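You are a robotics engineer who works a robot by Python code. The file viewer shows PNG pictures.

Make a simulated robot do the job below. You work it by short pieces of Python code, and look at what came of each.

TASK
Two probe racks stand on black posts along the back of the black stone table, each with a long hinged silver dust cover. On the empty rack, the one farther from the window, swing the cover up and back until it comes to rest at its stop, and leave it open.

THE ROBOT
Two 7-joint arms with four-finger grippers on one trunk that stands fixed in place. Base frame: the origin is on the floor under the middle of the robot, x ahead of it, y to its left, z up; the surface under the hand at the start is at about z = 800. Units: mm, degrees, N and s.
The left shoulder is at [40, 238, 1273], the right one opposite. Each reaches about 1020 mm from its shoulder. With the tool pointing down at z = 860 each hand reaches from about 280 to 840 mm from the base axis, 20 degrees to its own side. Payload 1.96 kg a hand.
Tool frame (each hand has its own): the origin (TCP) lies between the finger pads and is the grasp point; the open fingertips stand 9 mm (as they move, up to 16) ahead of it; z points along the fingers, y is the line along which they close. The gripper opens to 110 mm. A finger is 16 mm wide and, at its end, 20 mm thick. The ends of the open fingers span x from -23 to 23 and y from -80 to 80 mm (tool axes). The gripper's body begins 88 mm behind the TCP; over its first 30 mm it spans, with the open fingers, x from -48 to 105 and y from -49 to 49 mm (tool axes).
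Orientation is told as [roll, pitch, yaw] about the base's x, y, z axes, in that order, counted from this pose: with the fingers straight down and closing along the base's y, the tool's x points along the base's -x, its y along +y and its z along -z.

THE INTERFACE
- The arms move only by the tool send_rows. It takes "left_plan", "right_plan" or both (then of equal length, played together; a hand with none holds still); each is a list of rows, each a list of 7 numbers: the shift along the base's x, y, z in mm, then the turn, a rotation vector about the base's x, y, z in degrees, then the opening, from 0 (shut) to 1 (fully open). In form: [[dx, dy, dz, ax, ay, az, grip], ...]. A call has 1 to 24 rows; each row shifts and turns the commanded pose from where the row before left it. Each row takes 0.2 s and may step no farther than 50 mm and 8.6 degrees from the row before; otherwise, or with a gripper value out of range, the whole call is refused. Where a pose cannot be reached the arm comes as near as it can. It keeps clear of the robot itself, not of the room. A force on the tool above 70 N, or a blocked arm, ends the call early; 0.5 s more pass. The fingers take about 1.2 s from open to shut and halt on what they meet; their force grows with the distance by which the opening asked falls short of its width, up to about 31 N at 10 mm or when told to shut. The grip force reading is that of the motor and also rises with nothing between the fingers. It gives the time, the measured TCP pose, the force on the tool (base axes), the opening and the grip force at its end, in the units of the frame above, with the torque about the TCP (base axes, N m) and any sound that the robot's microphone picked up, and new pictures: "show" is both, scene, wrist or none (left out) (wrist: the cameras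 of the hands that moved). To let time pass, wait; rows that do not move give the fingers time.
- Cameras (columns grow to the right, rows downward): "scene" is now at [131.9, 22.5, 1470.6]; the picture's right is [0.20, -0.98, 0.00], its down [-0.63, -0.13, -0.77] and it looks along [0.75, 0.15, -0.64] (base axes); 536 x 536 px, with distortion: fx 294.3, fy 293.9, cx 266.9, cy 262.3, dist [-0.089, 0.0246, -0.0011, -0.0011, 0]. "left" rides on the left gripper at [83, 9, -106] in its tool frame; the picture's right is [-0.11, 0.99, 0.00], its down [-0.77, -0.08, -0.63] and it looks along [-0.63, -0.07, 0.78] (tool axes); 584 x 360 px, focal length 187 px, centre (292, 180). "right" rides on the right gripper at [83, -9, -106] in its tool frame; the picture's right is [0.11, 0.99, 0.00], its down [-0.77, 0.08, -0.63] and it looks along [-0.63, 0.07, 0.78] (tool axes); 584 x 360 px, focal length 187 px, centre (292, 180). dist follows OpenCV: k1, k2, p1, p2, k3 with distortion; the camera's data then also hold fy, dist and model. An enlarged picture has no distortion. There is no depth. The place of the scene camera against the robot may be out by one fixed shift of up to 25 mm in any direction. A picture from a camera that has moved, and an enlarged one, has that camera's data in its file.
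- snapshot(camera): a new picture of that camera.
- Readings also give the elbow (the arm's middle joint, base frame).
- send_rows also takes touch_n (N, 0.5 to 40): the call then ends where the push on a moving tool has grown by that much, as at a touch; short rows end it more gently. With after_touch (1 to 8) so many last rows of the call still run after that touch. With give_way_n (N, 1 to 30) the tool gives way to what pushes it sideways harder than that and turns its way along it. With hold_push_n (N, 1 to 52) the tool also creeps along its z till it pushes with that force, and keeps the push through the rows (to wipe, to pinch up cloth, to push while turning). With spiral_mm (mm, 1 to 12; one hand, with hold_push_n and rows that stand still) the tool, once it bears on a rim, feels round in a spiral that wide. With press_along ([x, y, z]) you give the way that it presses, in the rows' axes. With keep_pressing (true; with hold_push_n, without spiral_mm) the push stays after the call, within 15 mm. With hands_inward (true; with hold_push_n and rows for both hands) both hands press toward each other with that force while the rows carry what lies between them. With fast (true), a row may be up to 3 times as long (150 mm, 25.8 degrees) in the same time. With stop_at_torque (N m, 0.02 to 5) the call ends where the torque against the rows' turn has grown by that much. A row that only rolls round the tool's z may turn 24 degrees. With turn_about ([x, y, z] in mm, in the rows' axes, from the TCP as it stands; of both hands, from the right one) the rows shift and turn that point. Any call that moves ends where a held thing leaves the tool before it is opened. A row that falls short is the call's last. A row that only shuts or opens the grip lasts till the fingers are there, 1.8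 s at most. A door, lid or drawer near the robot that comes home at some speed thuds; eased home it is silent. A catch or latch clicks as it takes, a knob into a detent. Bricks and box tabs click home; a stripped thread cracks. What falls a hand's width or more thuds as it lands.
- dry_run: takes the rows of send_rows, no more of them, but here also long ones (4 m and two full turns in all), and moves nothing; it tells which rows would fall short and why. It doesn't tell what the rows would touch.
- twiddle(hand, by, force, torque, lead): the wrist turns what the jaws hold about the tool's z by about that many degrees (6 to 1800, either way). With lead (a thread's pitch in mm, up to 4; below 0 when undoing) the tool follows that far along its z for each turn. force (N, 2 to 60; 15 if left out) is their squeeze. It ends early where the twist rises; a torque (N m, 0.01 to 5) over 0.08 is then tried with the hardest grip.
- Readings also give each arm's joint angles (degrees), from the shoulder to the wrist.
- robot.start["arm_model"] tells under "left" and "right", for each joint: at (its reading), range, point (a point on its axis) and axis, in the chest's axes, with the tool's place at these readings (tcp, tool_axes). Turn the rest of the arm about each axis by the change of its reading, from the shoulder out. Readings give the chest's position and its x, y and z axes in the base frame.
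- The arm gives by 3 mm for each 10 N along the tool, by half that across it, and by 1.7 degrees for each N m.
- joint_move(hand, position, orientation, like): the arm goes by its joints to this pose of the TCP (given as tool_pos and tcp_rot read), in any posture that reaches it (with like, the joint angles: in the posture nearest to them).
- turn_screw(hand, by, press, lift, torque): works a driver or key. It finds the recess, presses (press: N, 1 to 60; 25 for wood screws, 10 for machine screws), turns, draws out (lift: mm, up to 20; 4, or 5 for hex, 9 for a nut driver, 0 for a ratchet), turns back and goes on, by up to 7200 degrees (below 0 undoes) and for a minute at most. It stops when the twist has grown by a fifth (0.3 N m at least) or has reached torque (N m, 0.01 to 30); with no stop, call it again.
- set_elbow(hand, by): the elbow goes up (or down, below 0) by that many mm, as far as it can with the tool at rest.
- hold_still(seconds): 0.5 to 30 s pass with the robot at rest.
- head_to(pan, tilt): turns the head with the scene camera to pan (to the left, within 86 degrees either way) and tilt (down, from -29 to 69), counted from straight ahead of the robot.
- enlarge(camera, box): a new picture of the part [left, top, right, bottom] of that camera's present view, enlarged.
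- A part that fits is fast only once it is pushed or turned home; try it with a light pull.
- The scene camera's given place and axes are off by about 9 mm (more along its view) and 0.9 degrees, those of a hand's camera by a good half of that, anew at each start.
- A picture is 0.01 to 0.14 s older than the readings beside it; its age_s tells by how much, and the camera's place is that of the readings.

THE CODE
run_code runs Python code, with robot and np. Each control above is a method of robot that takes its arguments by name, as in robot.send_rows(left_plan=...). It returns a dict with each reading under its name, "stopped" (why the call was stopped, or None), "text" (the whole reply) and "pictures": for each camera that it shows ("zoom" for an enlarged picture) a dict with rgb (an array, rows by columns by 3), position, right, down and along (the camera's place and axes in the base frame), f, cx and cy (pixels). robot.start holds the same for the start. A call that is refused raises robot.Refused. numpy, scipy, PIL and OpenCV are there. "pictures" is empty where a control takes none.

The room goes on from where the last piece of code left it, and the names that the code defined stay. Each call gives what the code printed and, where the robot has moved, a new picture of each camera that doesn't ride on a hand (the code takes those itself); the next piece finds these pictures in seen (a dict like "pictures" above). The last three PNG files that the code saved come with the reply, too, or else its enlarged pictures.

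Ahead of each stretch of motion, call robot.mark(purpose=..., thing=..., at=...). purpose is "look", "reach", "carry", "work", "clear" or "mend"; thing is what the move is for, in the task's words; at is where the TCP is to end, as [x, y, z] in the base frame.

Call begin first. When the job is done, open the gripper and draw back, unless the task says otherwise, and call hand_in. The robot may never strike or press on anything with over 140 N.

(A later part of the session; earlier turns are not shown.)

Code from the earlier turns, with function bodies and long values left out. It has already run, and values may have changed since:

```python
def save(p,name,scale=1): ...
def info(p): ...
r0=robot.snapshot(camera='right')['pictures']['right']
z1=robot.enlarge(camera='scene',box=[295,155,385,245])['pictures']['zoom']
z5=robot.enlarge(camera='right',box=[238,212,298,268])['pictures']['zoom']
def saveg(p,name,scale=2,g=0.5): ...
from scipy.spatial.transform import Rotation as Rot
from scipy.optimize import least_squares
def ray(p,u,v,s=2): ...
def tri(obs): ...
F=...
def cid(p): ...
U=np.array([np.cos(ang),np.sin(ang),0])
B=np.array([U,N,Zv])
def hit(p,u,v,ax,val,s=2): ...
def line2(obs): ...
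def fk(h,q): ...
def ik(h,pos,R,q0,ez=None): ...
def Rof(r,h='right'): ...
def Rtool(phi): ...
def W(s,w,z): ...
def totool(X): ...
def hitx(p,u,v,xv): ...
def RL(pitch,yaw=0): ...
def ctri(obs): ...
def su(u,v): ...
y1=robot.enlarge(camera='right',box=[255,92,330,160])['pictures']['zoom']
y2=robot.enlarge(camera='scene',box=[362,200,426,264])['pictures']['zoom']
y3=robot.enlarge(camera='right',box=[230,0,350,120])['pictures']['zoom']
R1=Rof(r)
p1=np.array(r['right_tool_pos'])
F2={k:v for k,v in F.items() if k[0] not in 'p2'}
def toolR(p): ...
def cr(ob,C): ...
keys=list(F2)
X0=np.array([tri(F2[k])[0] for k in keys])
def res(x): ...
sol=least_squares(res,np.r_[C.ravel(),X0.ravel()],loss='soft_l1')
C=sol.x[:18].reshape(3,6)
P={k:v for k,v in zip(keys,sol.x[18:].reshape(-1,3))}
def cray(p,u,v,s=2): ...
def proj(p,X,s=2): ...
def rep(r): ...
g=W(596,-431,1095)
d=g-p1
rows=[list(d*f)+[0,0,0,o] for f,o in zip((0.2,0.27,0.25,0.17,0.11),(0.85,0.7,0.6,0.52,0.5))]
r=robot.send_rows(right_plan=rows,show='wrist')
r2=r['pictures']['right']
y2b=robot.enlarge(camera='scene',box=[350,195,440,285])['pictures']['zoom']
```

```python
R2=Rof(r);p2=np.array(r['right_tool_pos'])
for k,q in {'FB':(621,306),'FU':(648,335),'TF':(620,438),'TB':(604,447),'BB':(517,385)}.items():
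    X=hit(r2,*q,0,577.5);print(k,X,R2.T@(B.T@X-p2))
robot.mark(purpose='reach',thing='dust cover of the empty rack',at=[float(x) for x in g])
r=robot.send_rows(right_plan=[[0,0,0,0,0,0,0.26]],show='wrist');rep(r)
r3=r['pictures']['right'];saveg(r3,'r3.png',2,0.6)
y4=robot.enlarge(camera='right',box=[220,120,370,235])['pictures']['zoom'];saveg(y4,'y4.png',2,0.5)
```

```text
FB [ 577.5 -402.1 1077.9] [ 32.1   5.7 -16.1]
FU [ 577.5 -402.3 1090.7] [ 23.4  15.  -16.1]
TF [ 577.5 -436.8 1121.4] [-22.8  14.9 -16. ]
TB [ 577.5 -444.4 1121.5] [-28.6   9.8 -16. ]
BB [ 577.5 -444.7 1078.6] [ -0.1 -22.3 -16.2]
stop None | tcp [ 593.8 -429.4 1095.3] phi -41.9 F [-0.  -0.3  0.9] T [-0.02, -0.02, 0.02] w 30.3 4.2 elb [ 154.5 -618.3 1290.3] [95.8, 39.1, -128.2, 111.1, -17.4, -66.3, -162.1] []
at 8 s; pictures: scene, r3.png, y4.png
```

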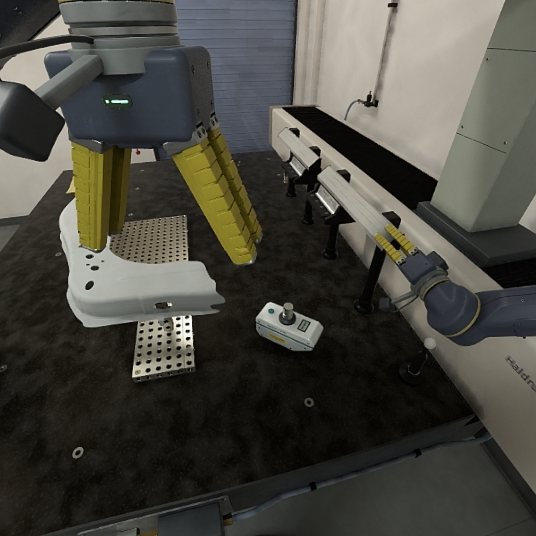

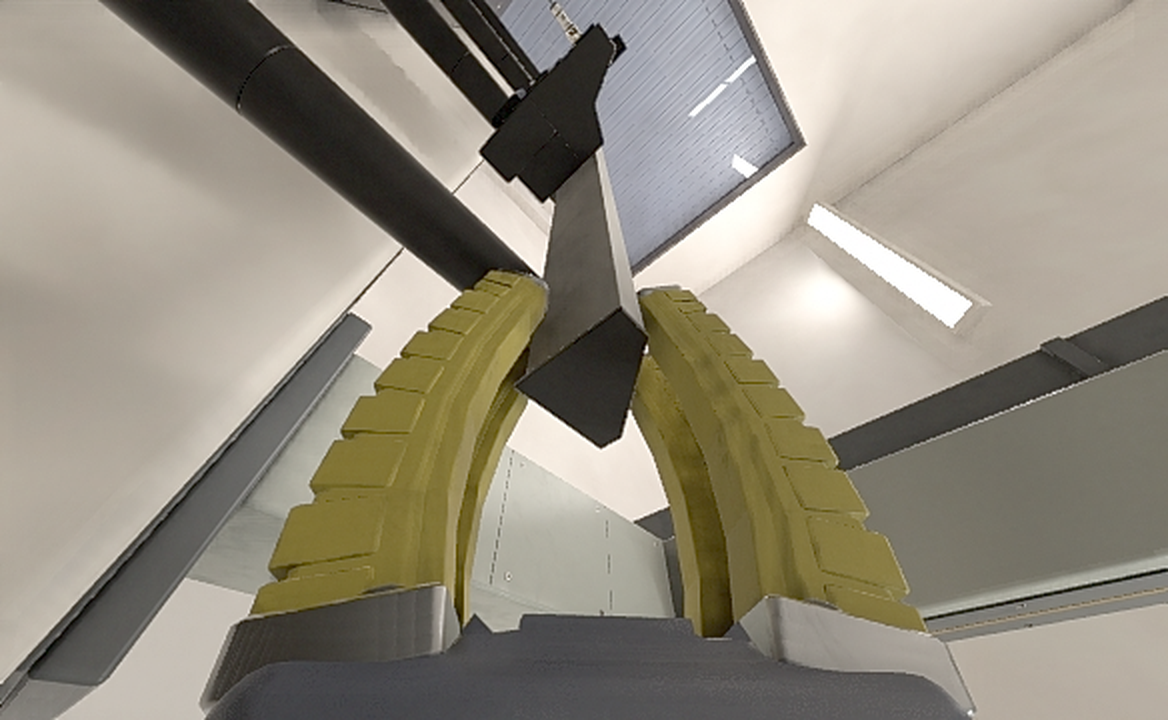

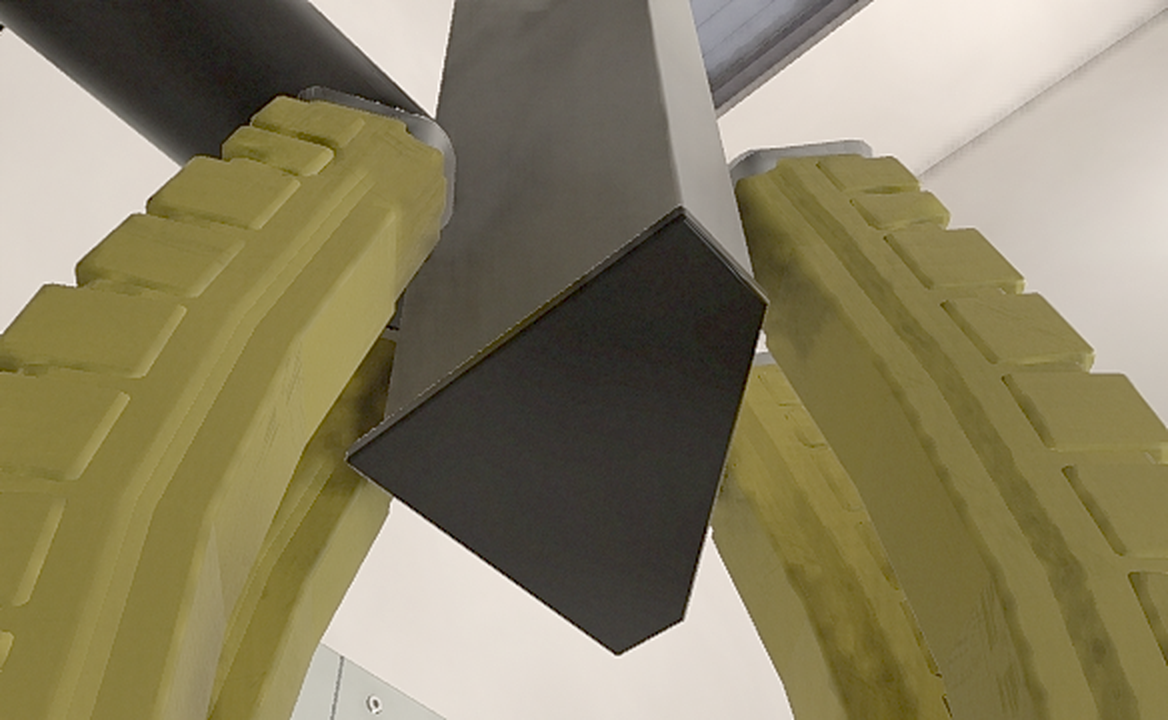

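```python
H=W(594,-443.5,1121);GR=0.21
def arc_end(a):
    p=np.array(r['right_tool_pos']);return [float(x) for x in H+Rot.from_rotvec(U*np.radians(a)).apply(p-H)]
def look():
    a=robot.snapshot(camera='right')['pictures']['right'];saveg(a,'ra.png',2,0.6)
    b=robot.enlarge(camera='right',box=[220,120,370,235])['pictures']['zoom'];saveg(b,'rb.png',2,0.5)
    c=robot.enlarge(camera='scene',box=[300,145,440,285])['pictures']['zoom'];saveg(c,'rc.png',2,0.6)
    return a,b,c
robot.mark(purpose='work',thing='dust cover of the empty rack',at=arc_end(45))
rows=[[0,0,0,0,0,0,GR]]+[[0,0,0]+list(U*a)+[GR] for a in (4,6,7,7,7,7,7)]
r=robot.send_rows(right_plan=rows,turn_about=list(H-np.array(r['right_tool_pos'])),touch_n=18);rep(r);print(r['text'][:300])
v1=look()
```

```text
stop stopped in row 7 (right hand): the force on the tool changed by as much as was asked; the commanded pose now lies on the row's line, as far along as the tool got | tcp [ 592.8 -429.9 1100.6] phi -24.5 F [-3.2 -4.5 -2.3] T [-0.64, 0.07, -0.01] w 30.7 19.6 elb [ 137.7 -628.6 1274.3] [92.9, 42.0, -122.0, 111.6, -18.1, -60.1, -151.4] []
t: 10.7
left_tool_pos: [330.1, 159.1, 1322.4]
left_tcp_rot: [-0.1, 0.2, 3.2]
left_force: [1.1, -0.5, 0.5]
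left_ft_torque: [-0.02, -0.05, -0.02]
left_grip_width: 110.1
left_finger_force: 0.1
left_joint angles: [111.4, 35.9, -61.7, 128.8, -101.2, 137.7, -125.0]
left_elbow: [384.9, 477.9, 1424.6]
right
at 11 s; pictures: scene, ra.png, rb.png, rc.png
```

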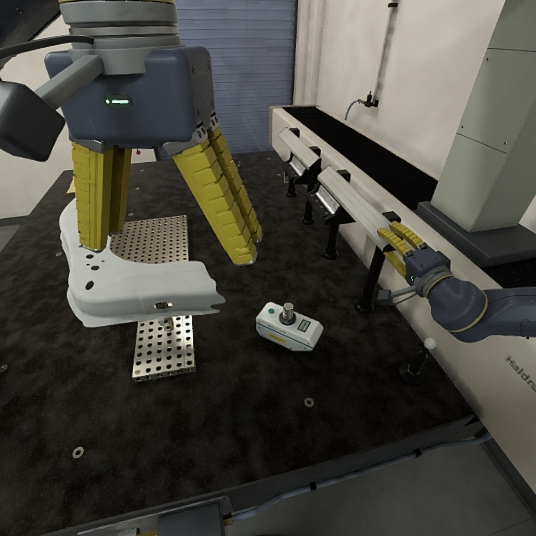

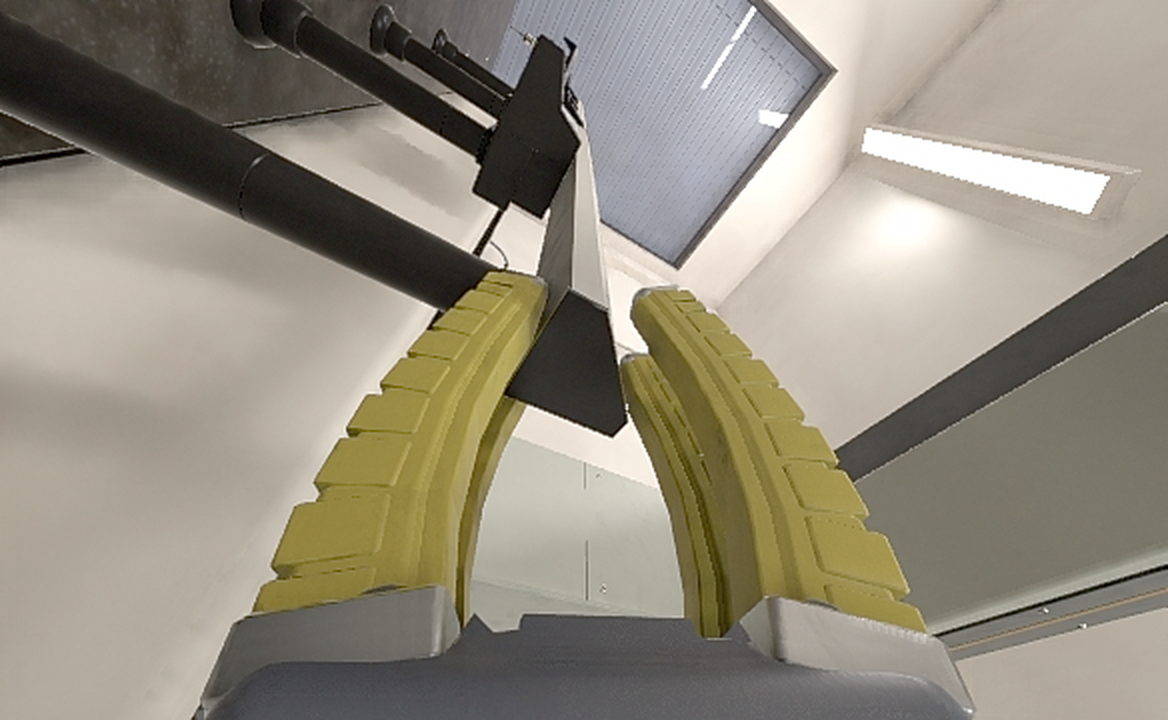

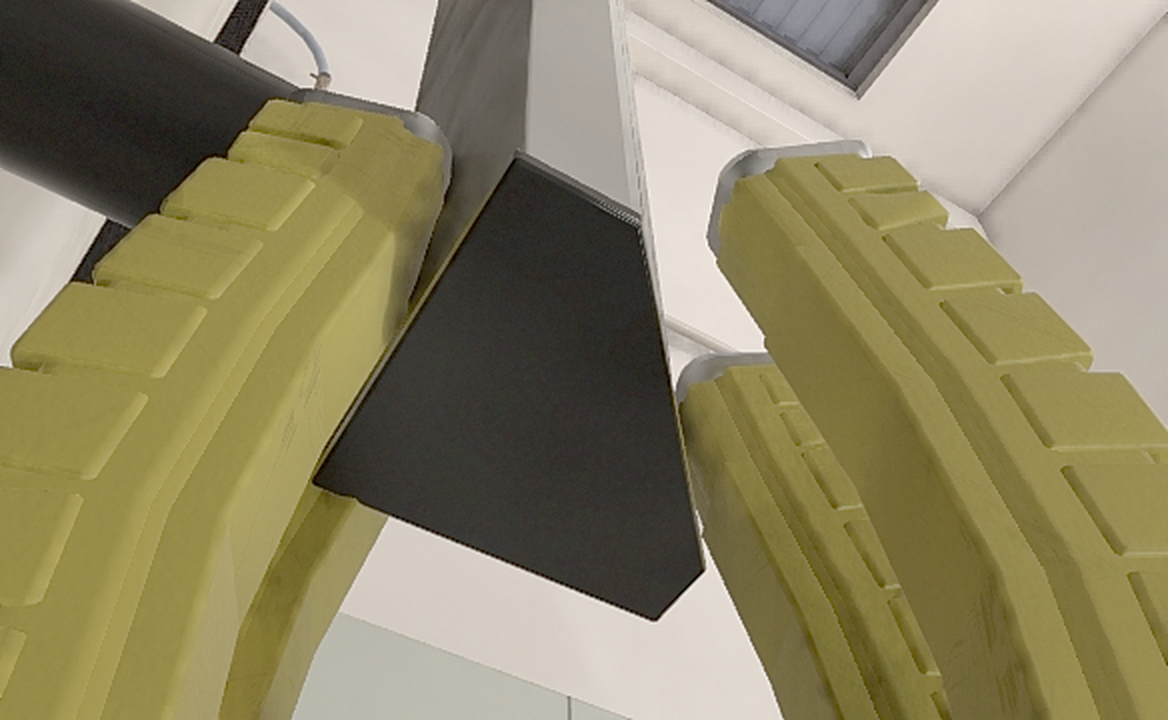

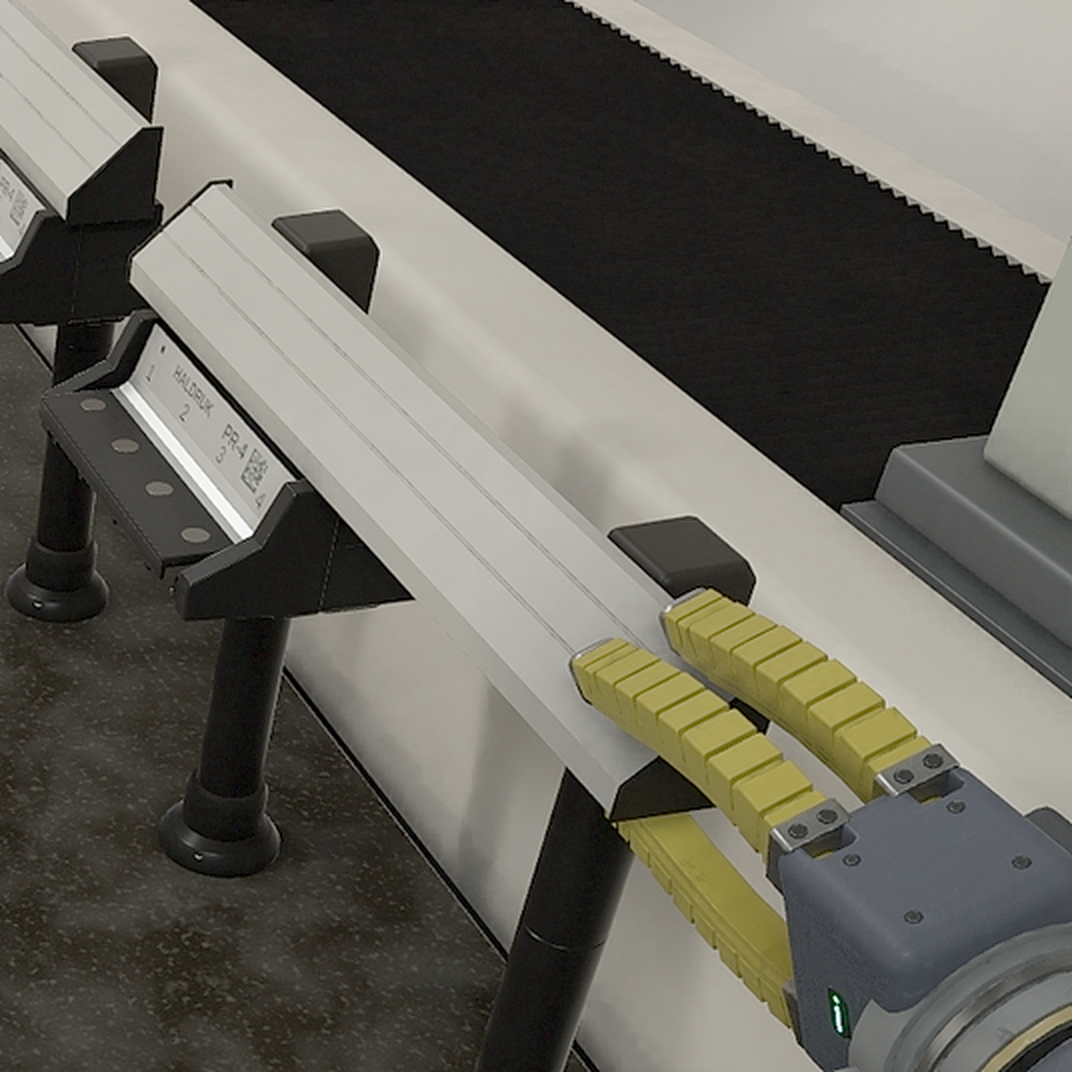

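```python
print(r['text'])
R3=Rof(r);p3=np.array(r['right_tool_pos']);print(np.round(B@R3,3).tolist())
for k,q in {'FB':(517,154),'FU':(640,229),'TF':(705,570),'TB':(655,621),'BB':(313,484)}.items():
    X=hit(v1[1],*q,0,577.5);print(k,X,R3.T@(B.T@X-p3))
for k,q in {'FB':(682,210),'FU':(767,303),'TF':(684,620),'TB':(618,656),'BB':(347,461)}.items():
    X=hit(y4,*q,0,577.5);print(k,X)
z1b=robot.enlarge(camera='scene',box=[295,155,385,245])['pictures']['zoom']
a=np.array(z1['rgb']).astype(float).mean(2);b=np.array(z1b['rgb']).astype(float).mean(2)
saveg({'rgb':np.dstack([a,b,b])},'d.png',2,0.5)
y5=robot.enlarge(camera='right',box=[225,10,325,120])['pictures']['zoom'];saveg(y5,'y5.png',2,0.45)
```

```text
t: 10.7
left_tool_pos: [330.1, 159.1, 1322.4]
left_tcp_rot: [-0.1, 0.2, 3.2]
left_force: [1.1, -0.5, 0.5]
left_ft_torque: [-0.02, -0.05, -0.02]
left_grip_width: 110.1
left_finger_force: 0.1
left_joint angles: [111.4, 35.9, -61.7, 128.8, -101.2, 137.7, -125.0]
left_elbow: [384.9, 477.9, 1424.6]
right_tool_pos: [718.6, -141.1, 1100.6]
right_tcp_rot: [89.1, -24.5, -63.6]
right_force: [-1.0, -5.4, -2.3]
right_ft_torque: [-0.61, -0.21, -0.01]
right_grip_width: 30.7
right_finger_force: 19.6
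right_joint angles: [92.9, 42.0, -122.0, 111.6, -18.1, -60.1, -151.4]
right_elbow: [389.0, -512.6, 1274.3]
right joints allow a turn about the tool's z of: [360.0, -40.0]
chest position: [-0.4, 0.4, 1272.8]
chest axes: [[1.0, 0.0006, 0.0001], [-0.0006, 1.0, 0.0], [-0.0001, 0.0, 1.0]]
head pan, tilt: [11.4, 39.8]
stopped in row 7 (right hand): the force on the tool changed by as much as was asked; the commanded pose now lies on the row's line, as far along as the tool got
[[-0.025, 0.004, 1.0], [0.91, 0.415, 0.021], [-0.415, 0.91, -0.014]]
FB [ 577.5 -401.2 1080.3] [ 34.9  -6.6 -14.4]
FU [ 577.5 -402.1 1093.3] [ 28.7   4.9 -14.7]
TF [ 577.5 -435.4 1123.6] [-14.1  18.6 -15.8]
TB [ 577.5 -445.4 1123.5] [-23.2  14.3 -16. ]
BB [ 577.5 -445.3 1080.5] [ -5.3 -24.7 -15.4]
FB [ 577.5 -402.  1078.3]
FU [ 577.5 -402.3 1091.3]
TF [ 577.5 -435.9 1121.9]
TB [ 577.5 -445.9 1121.8]
BB [ 577.5 -445.7 1078.7]
at 11 s; pictures: d.png, y5.png
```

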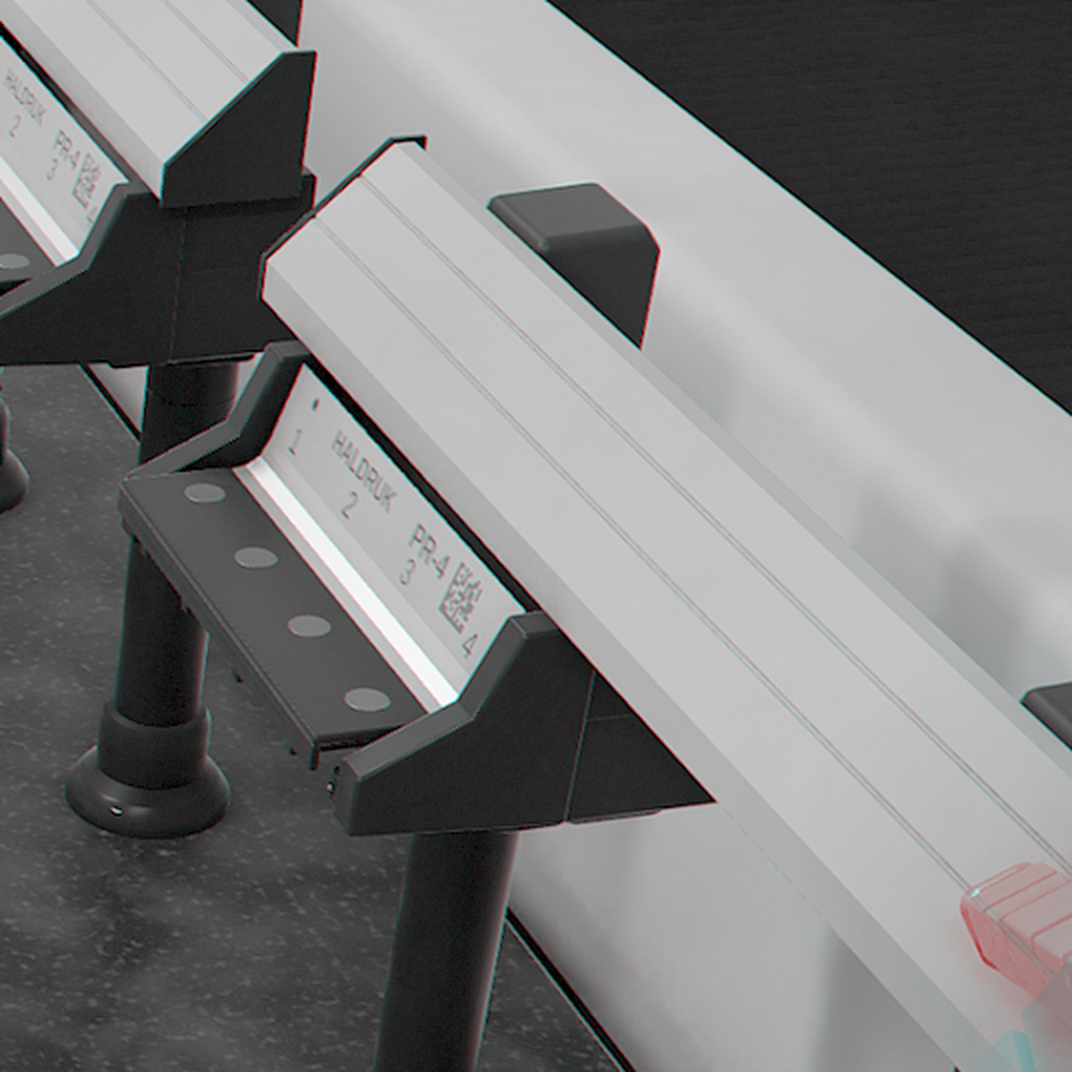

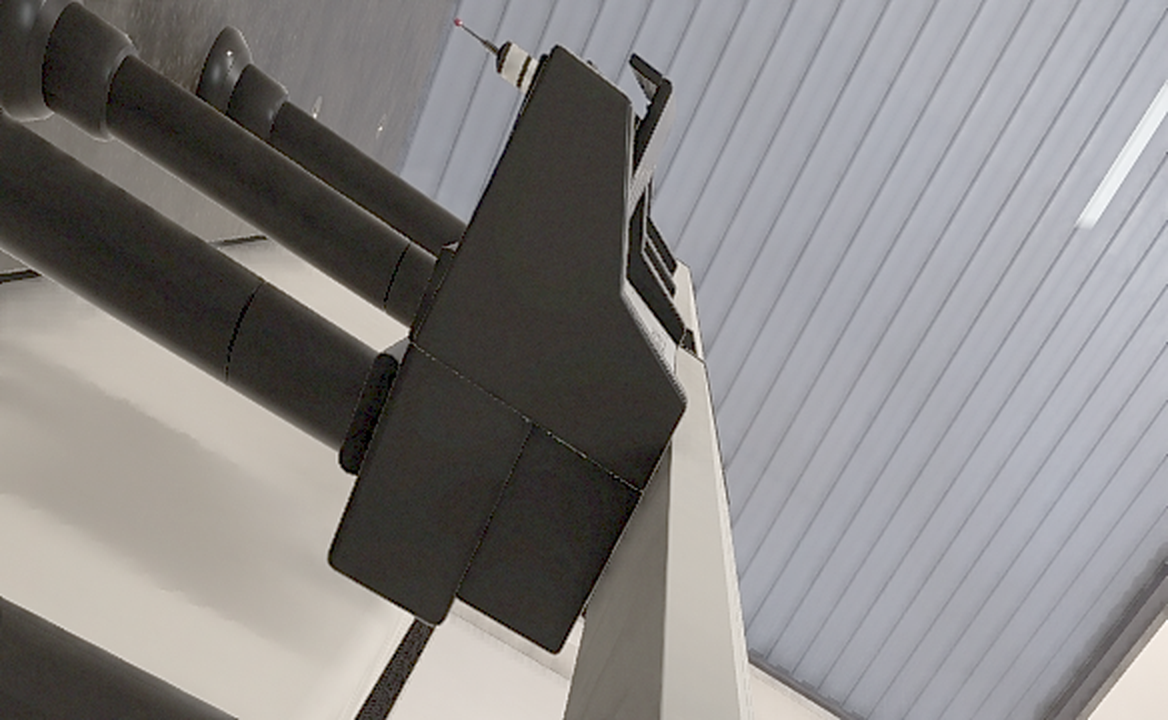

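```python
Hc=np.array([-443.5,1121.]);g0=np.array([-429.4,1095.3]);PH0=-41.9
def rot2(a): a=np.radians(a);return np.array([[np.cos(a),-np.sin(a)],[np.sin(a),np.cos(a)]])
def onpath(a): return Hc+rot2(a)@(g0-Hc)
cur=(B@np.array(r['right_tool_pos']))[1:];GR=0.1
pts=[(cur,17.4),((cur+onpath(20))/2,18),(onpath(20),20),(onpath(25),25),(onpath(30),30)]
rows=[list(W(0,*(b[0]-a[0])))+list(U*(b[1]-a[1]))+[GR] for a,b in zip(pts,pts[1:])]
robot.mark(purpose='work',thing='dust cover of the empty rack',at=[float(x) for x in W(593,*onpath(30))])
r=robot.send_rows(right_plan=rows,touch_n=35);rep(r);print(np.round(B@Rof(r),3).tolist())
v2=look()
```

```text
stop None | tcp [ 593.  -431.8 1101.8] phi -16.0 F [ -1.3 -32.7  -7.4] T [-2.75, 0.32, 1.91] w 31.1 32.5 elb [ 126.3 -633.1 1268. ] [91.8, 43.5, -119.3, 111.1, -20.4, -54.7, -145.5] []
[[-0.061, 0.01, 0.998], [0.959, 0.277, 0.056], [-0.276, 0.961, -0.027]]
at 12 s; pictures: scene, ra.png, rb.png, rc.png
```

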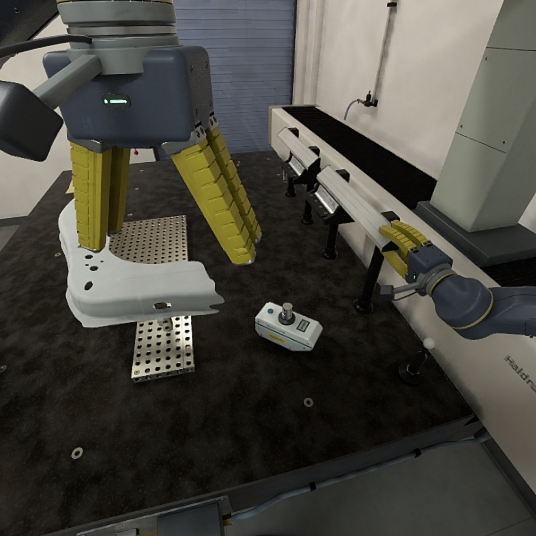

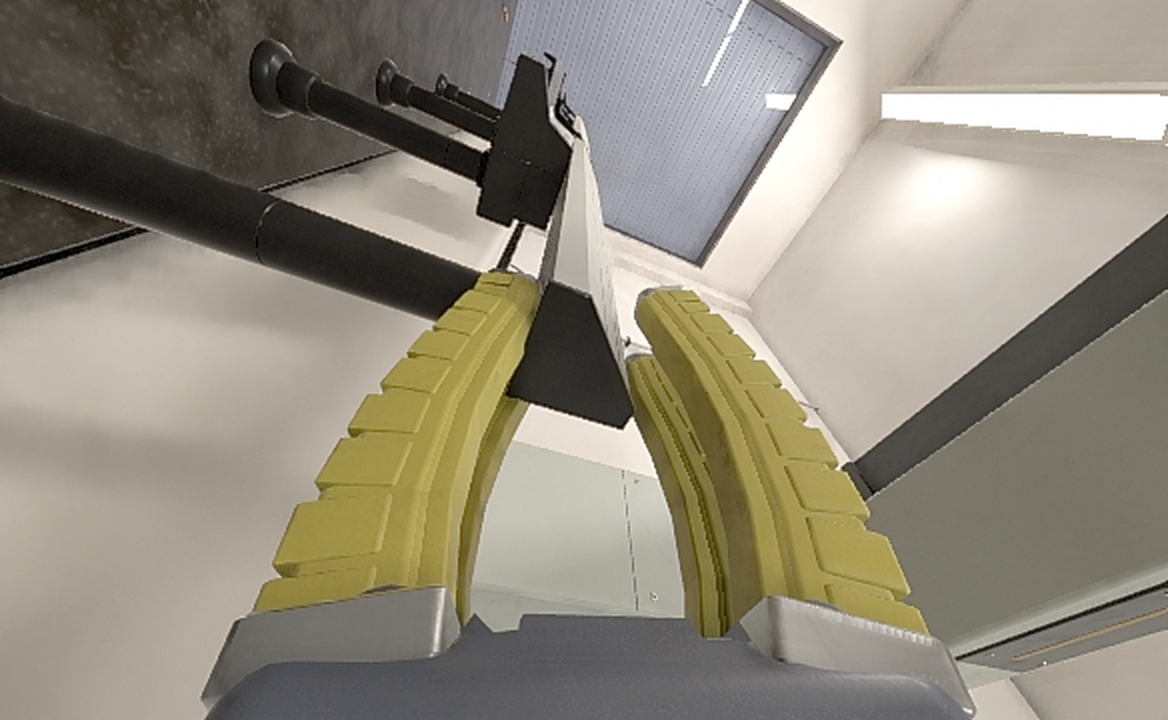

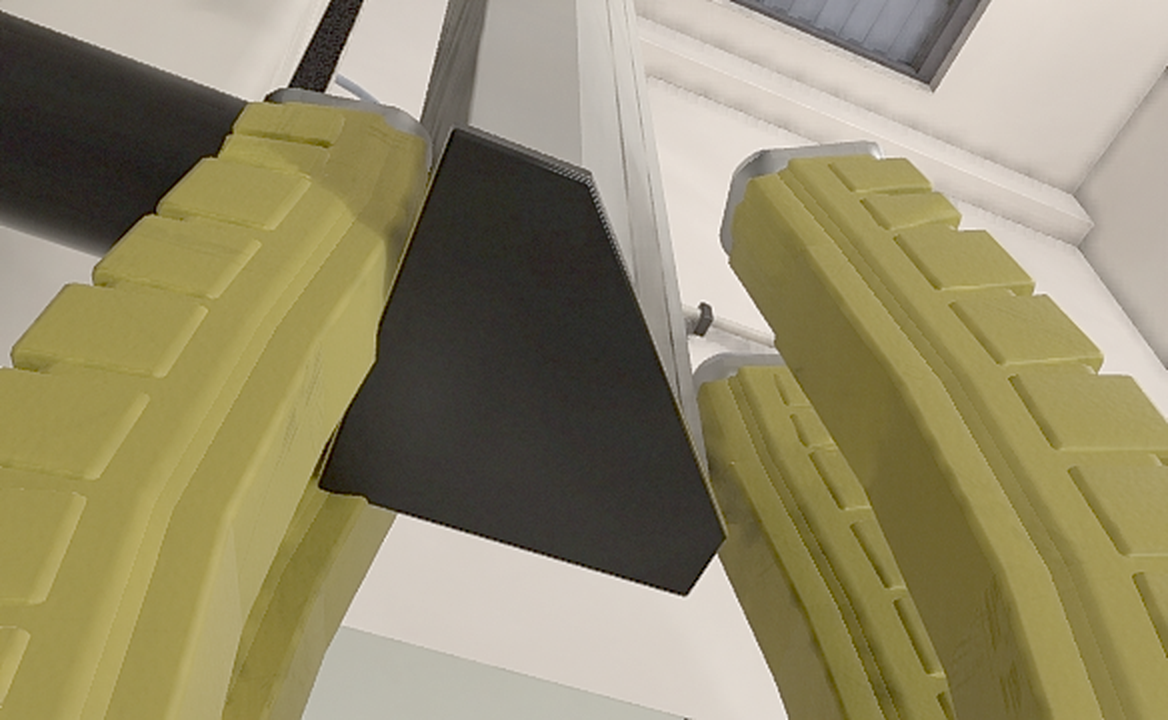

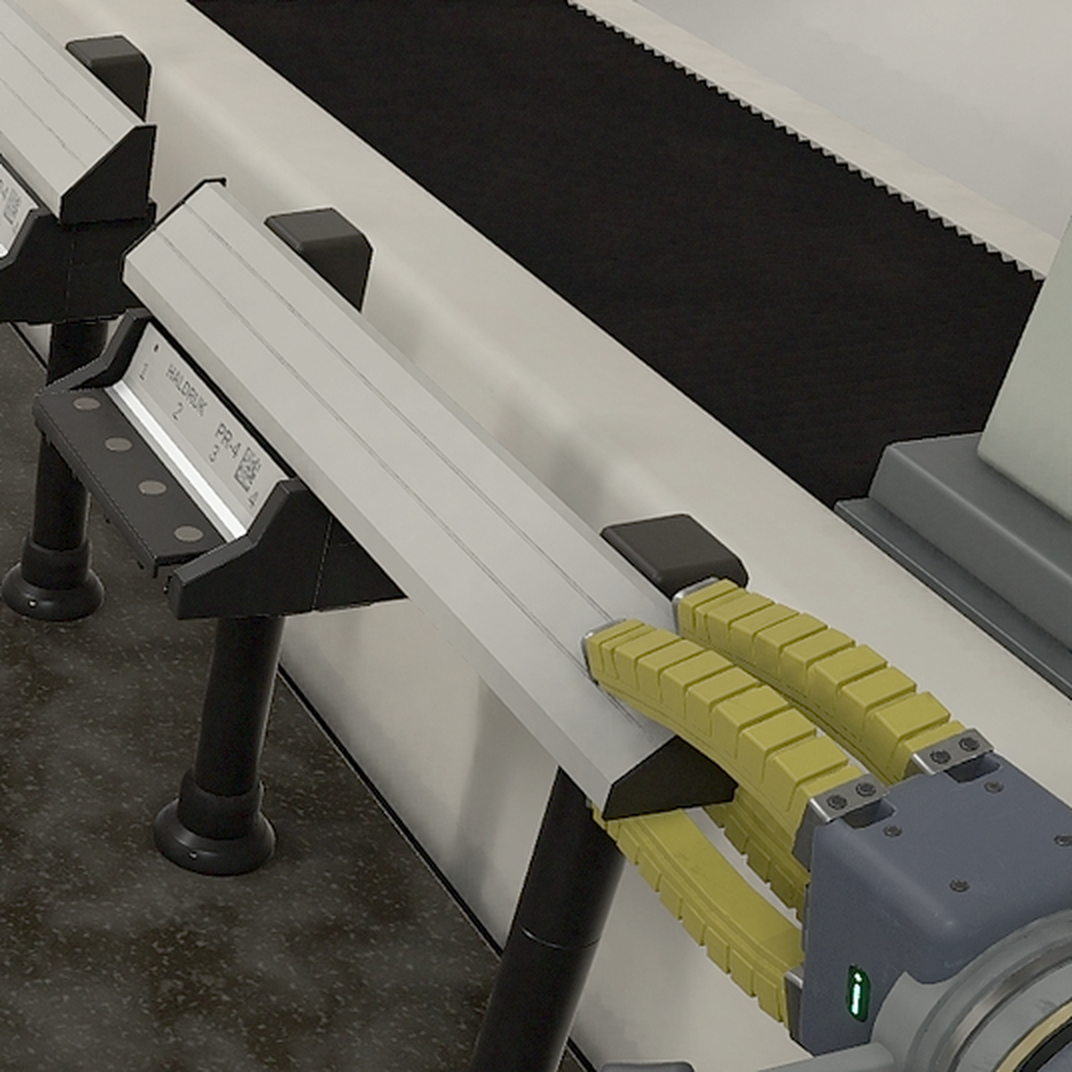

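```python
robot.mark(purpose='mend',thing='dust cover of the empty rack',at=[float(x) for x in W(593,-429,1101)])
rows=[list(W(0,-5.5,-2.5))+list(U*-3)+[0.4],list(W(0,-5,-2.3))+list(U*-2)+[0.75],[0,0,0,0,0,0,0.8]]
r=robot.send_rows(right_plan=rows);rep(r);print(np.round(B@Rof(r),3).tolist())
v3=look()
def hitT(p,u,v,xv,Rt,pt):
    o,d=cr((p,u,v,2),C);o=Rt.T@(o-pt);d=Rt.T@d;return o+d*(xv-o[0])/d[0]
print('W56',[hitT(r2,*q,23,R2,p2) for q in [(505,278),(490,310),(462,370),(447,450),(442,580),(448,268),(672,293),(720,292)]])
print('W30',[hitT(y4,*q,23,R2,p2) for q in [(445,130),(395,205),(270,350),(180,500),(300,90),(735,160),(868,143),(800,230),(915,365),(1010,510)]])
```

```text
stop None | tcp [ 594.6 -425.4 1102. ] phi -15.7 F [-0.3 -0.1 -0.5] T [0.0, 0.01, 0.03] w 88.6 1.8 elb [ 133.4 -632.3 1259.3] [90.3, 42.7, -118.1, 111.7, -17.6, -59.4, -145.9] []
[[-0.019, 0.002, 1.0], [0.962, 0.271, 0.018], [-0.271, 0.963, -0.007]]
W56 [array([ 23. , -29.7,  10.7]), array([ 23. , -30.9,  -9.8]), array([ 23. , -32.4, -36.8]), array([ 23. , -29.7, -59.5]), array([ 23. , -24.3, -81.9]), array([ 23. , -49.2,  13.8]), array([23. , 27.5, 11.4]), array([23. , 46. , 15.7])]
W30 [array([ 23. , -15.9,  11.2]), array([ 23. , -19.6,  -5. ]), array([ 23. , -27.1, -28.9]), array([ 23. , -30. , -46.1]), array([ 23. , -32.4,  17.2]), array([23. , 15.7, 10.7]), array([23. , 32.2, 17.9]), array([23. , 20.8, -2.7]), array([ 23. ,  27.6, -23.6]), array([ 23. ,  30.8, -40.9])]
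at 13 s; pictures: scene, ra.png, rb.png, rc.png
```

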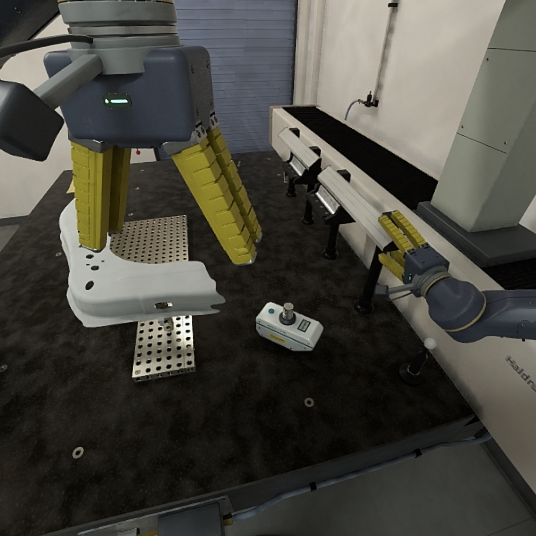

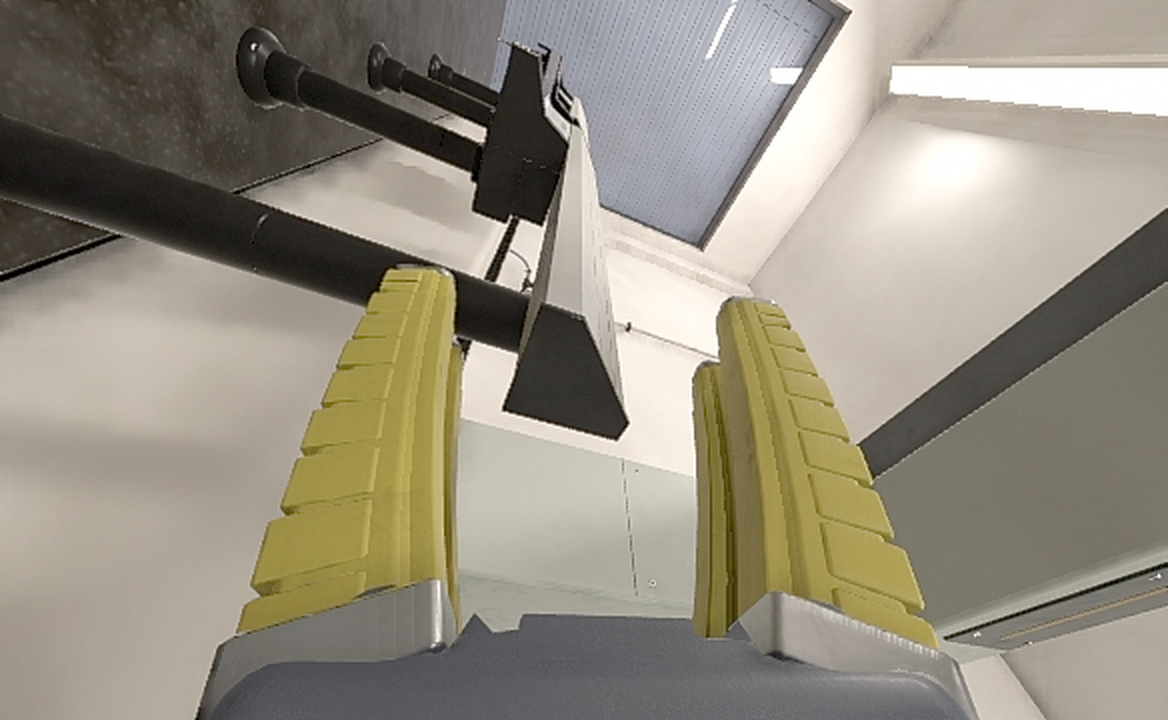

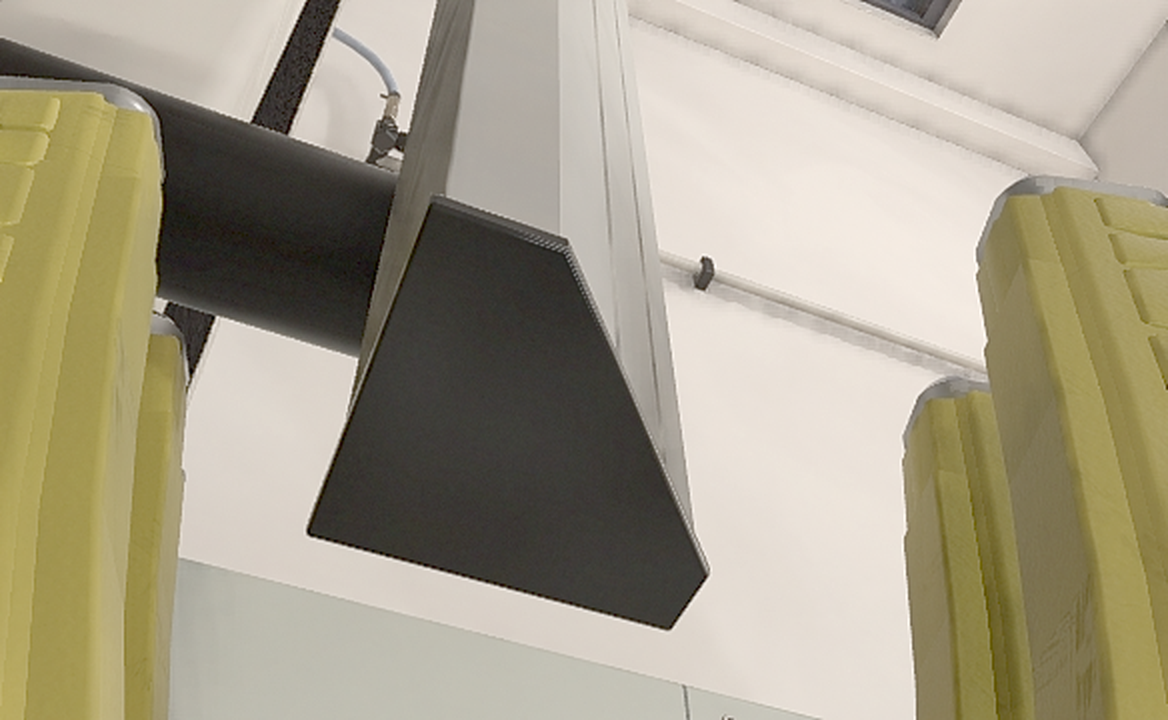

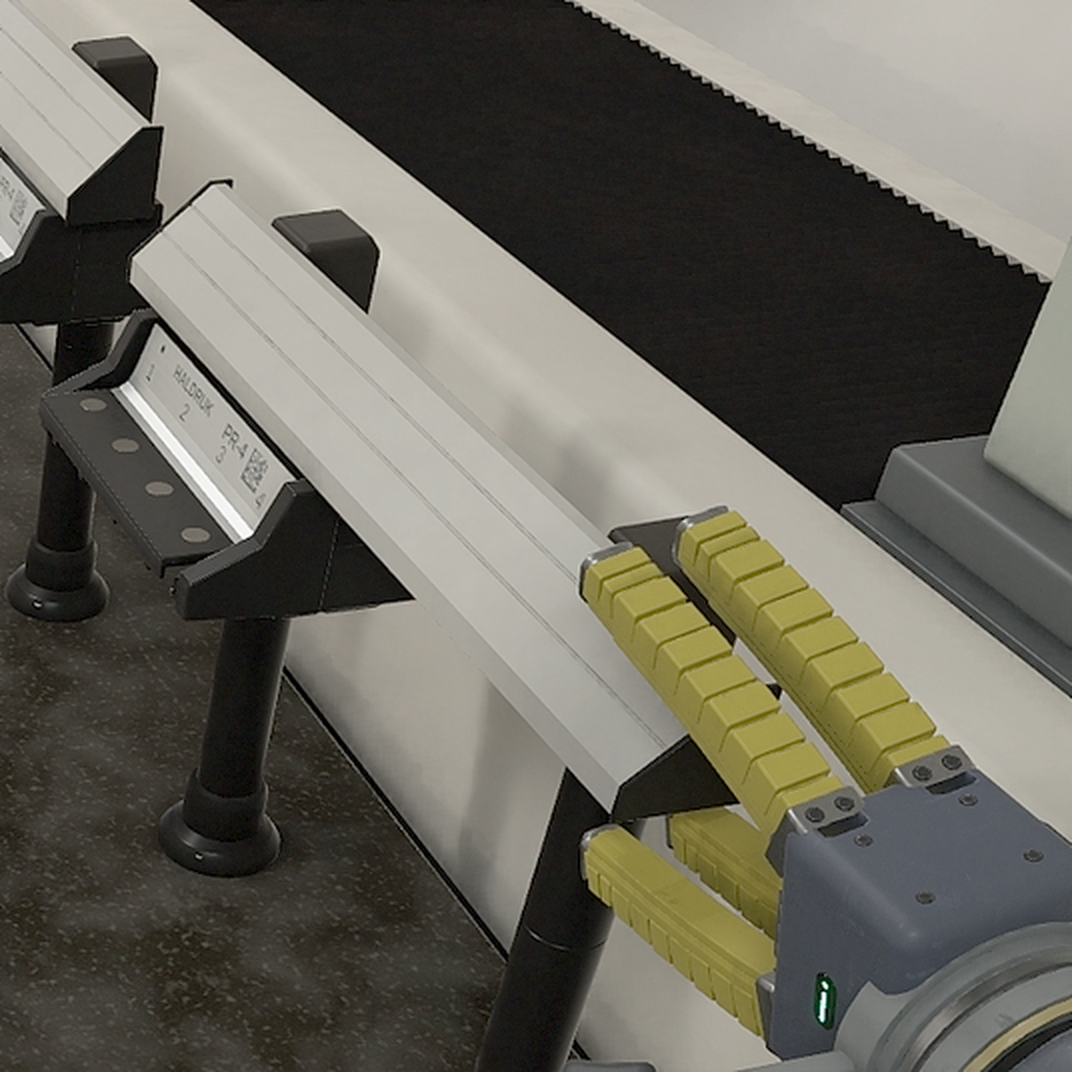

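```python
a1=robot.enlarge(camera='scene',box=[302,180,350,228])['pictures']['zoom'];saveg(a1,'a1.png',2,0.5)
a2=robot.enlarge(camera='left',box=[238,238,286,278])['pictures']['zoom'];saveg(a2,'a2.png',2,0.5)
a3=robot.enlarge(camera='right',box=[245,15,300,65])['pictures']['zoom'];saveg(a3,'a3.png',2,0.5)
```

```text
at 13 s; pictures: a1.png, a2.png, a3.png
```

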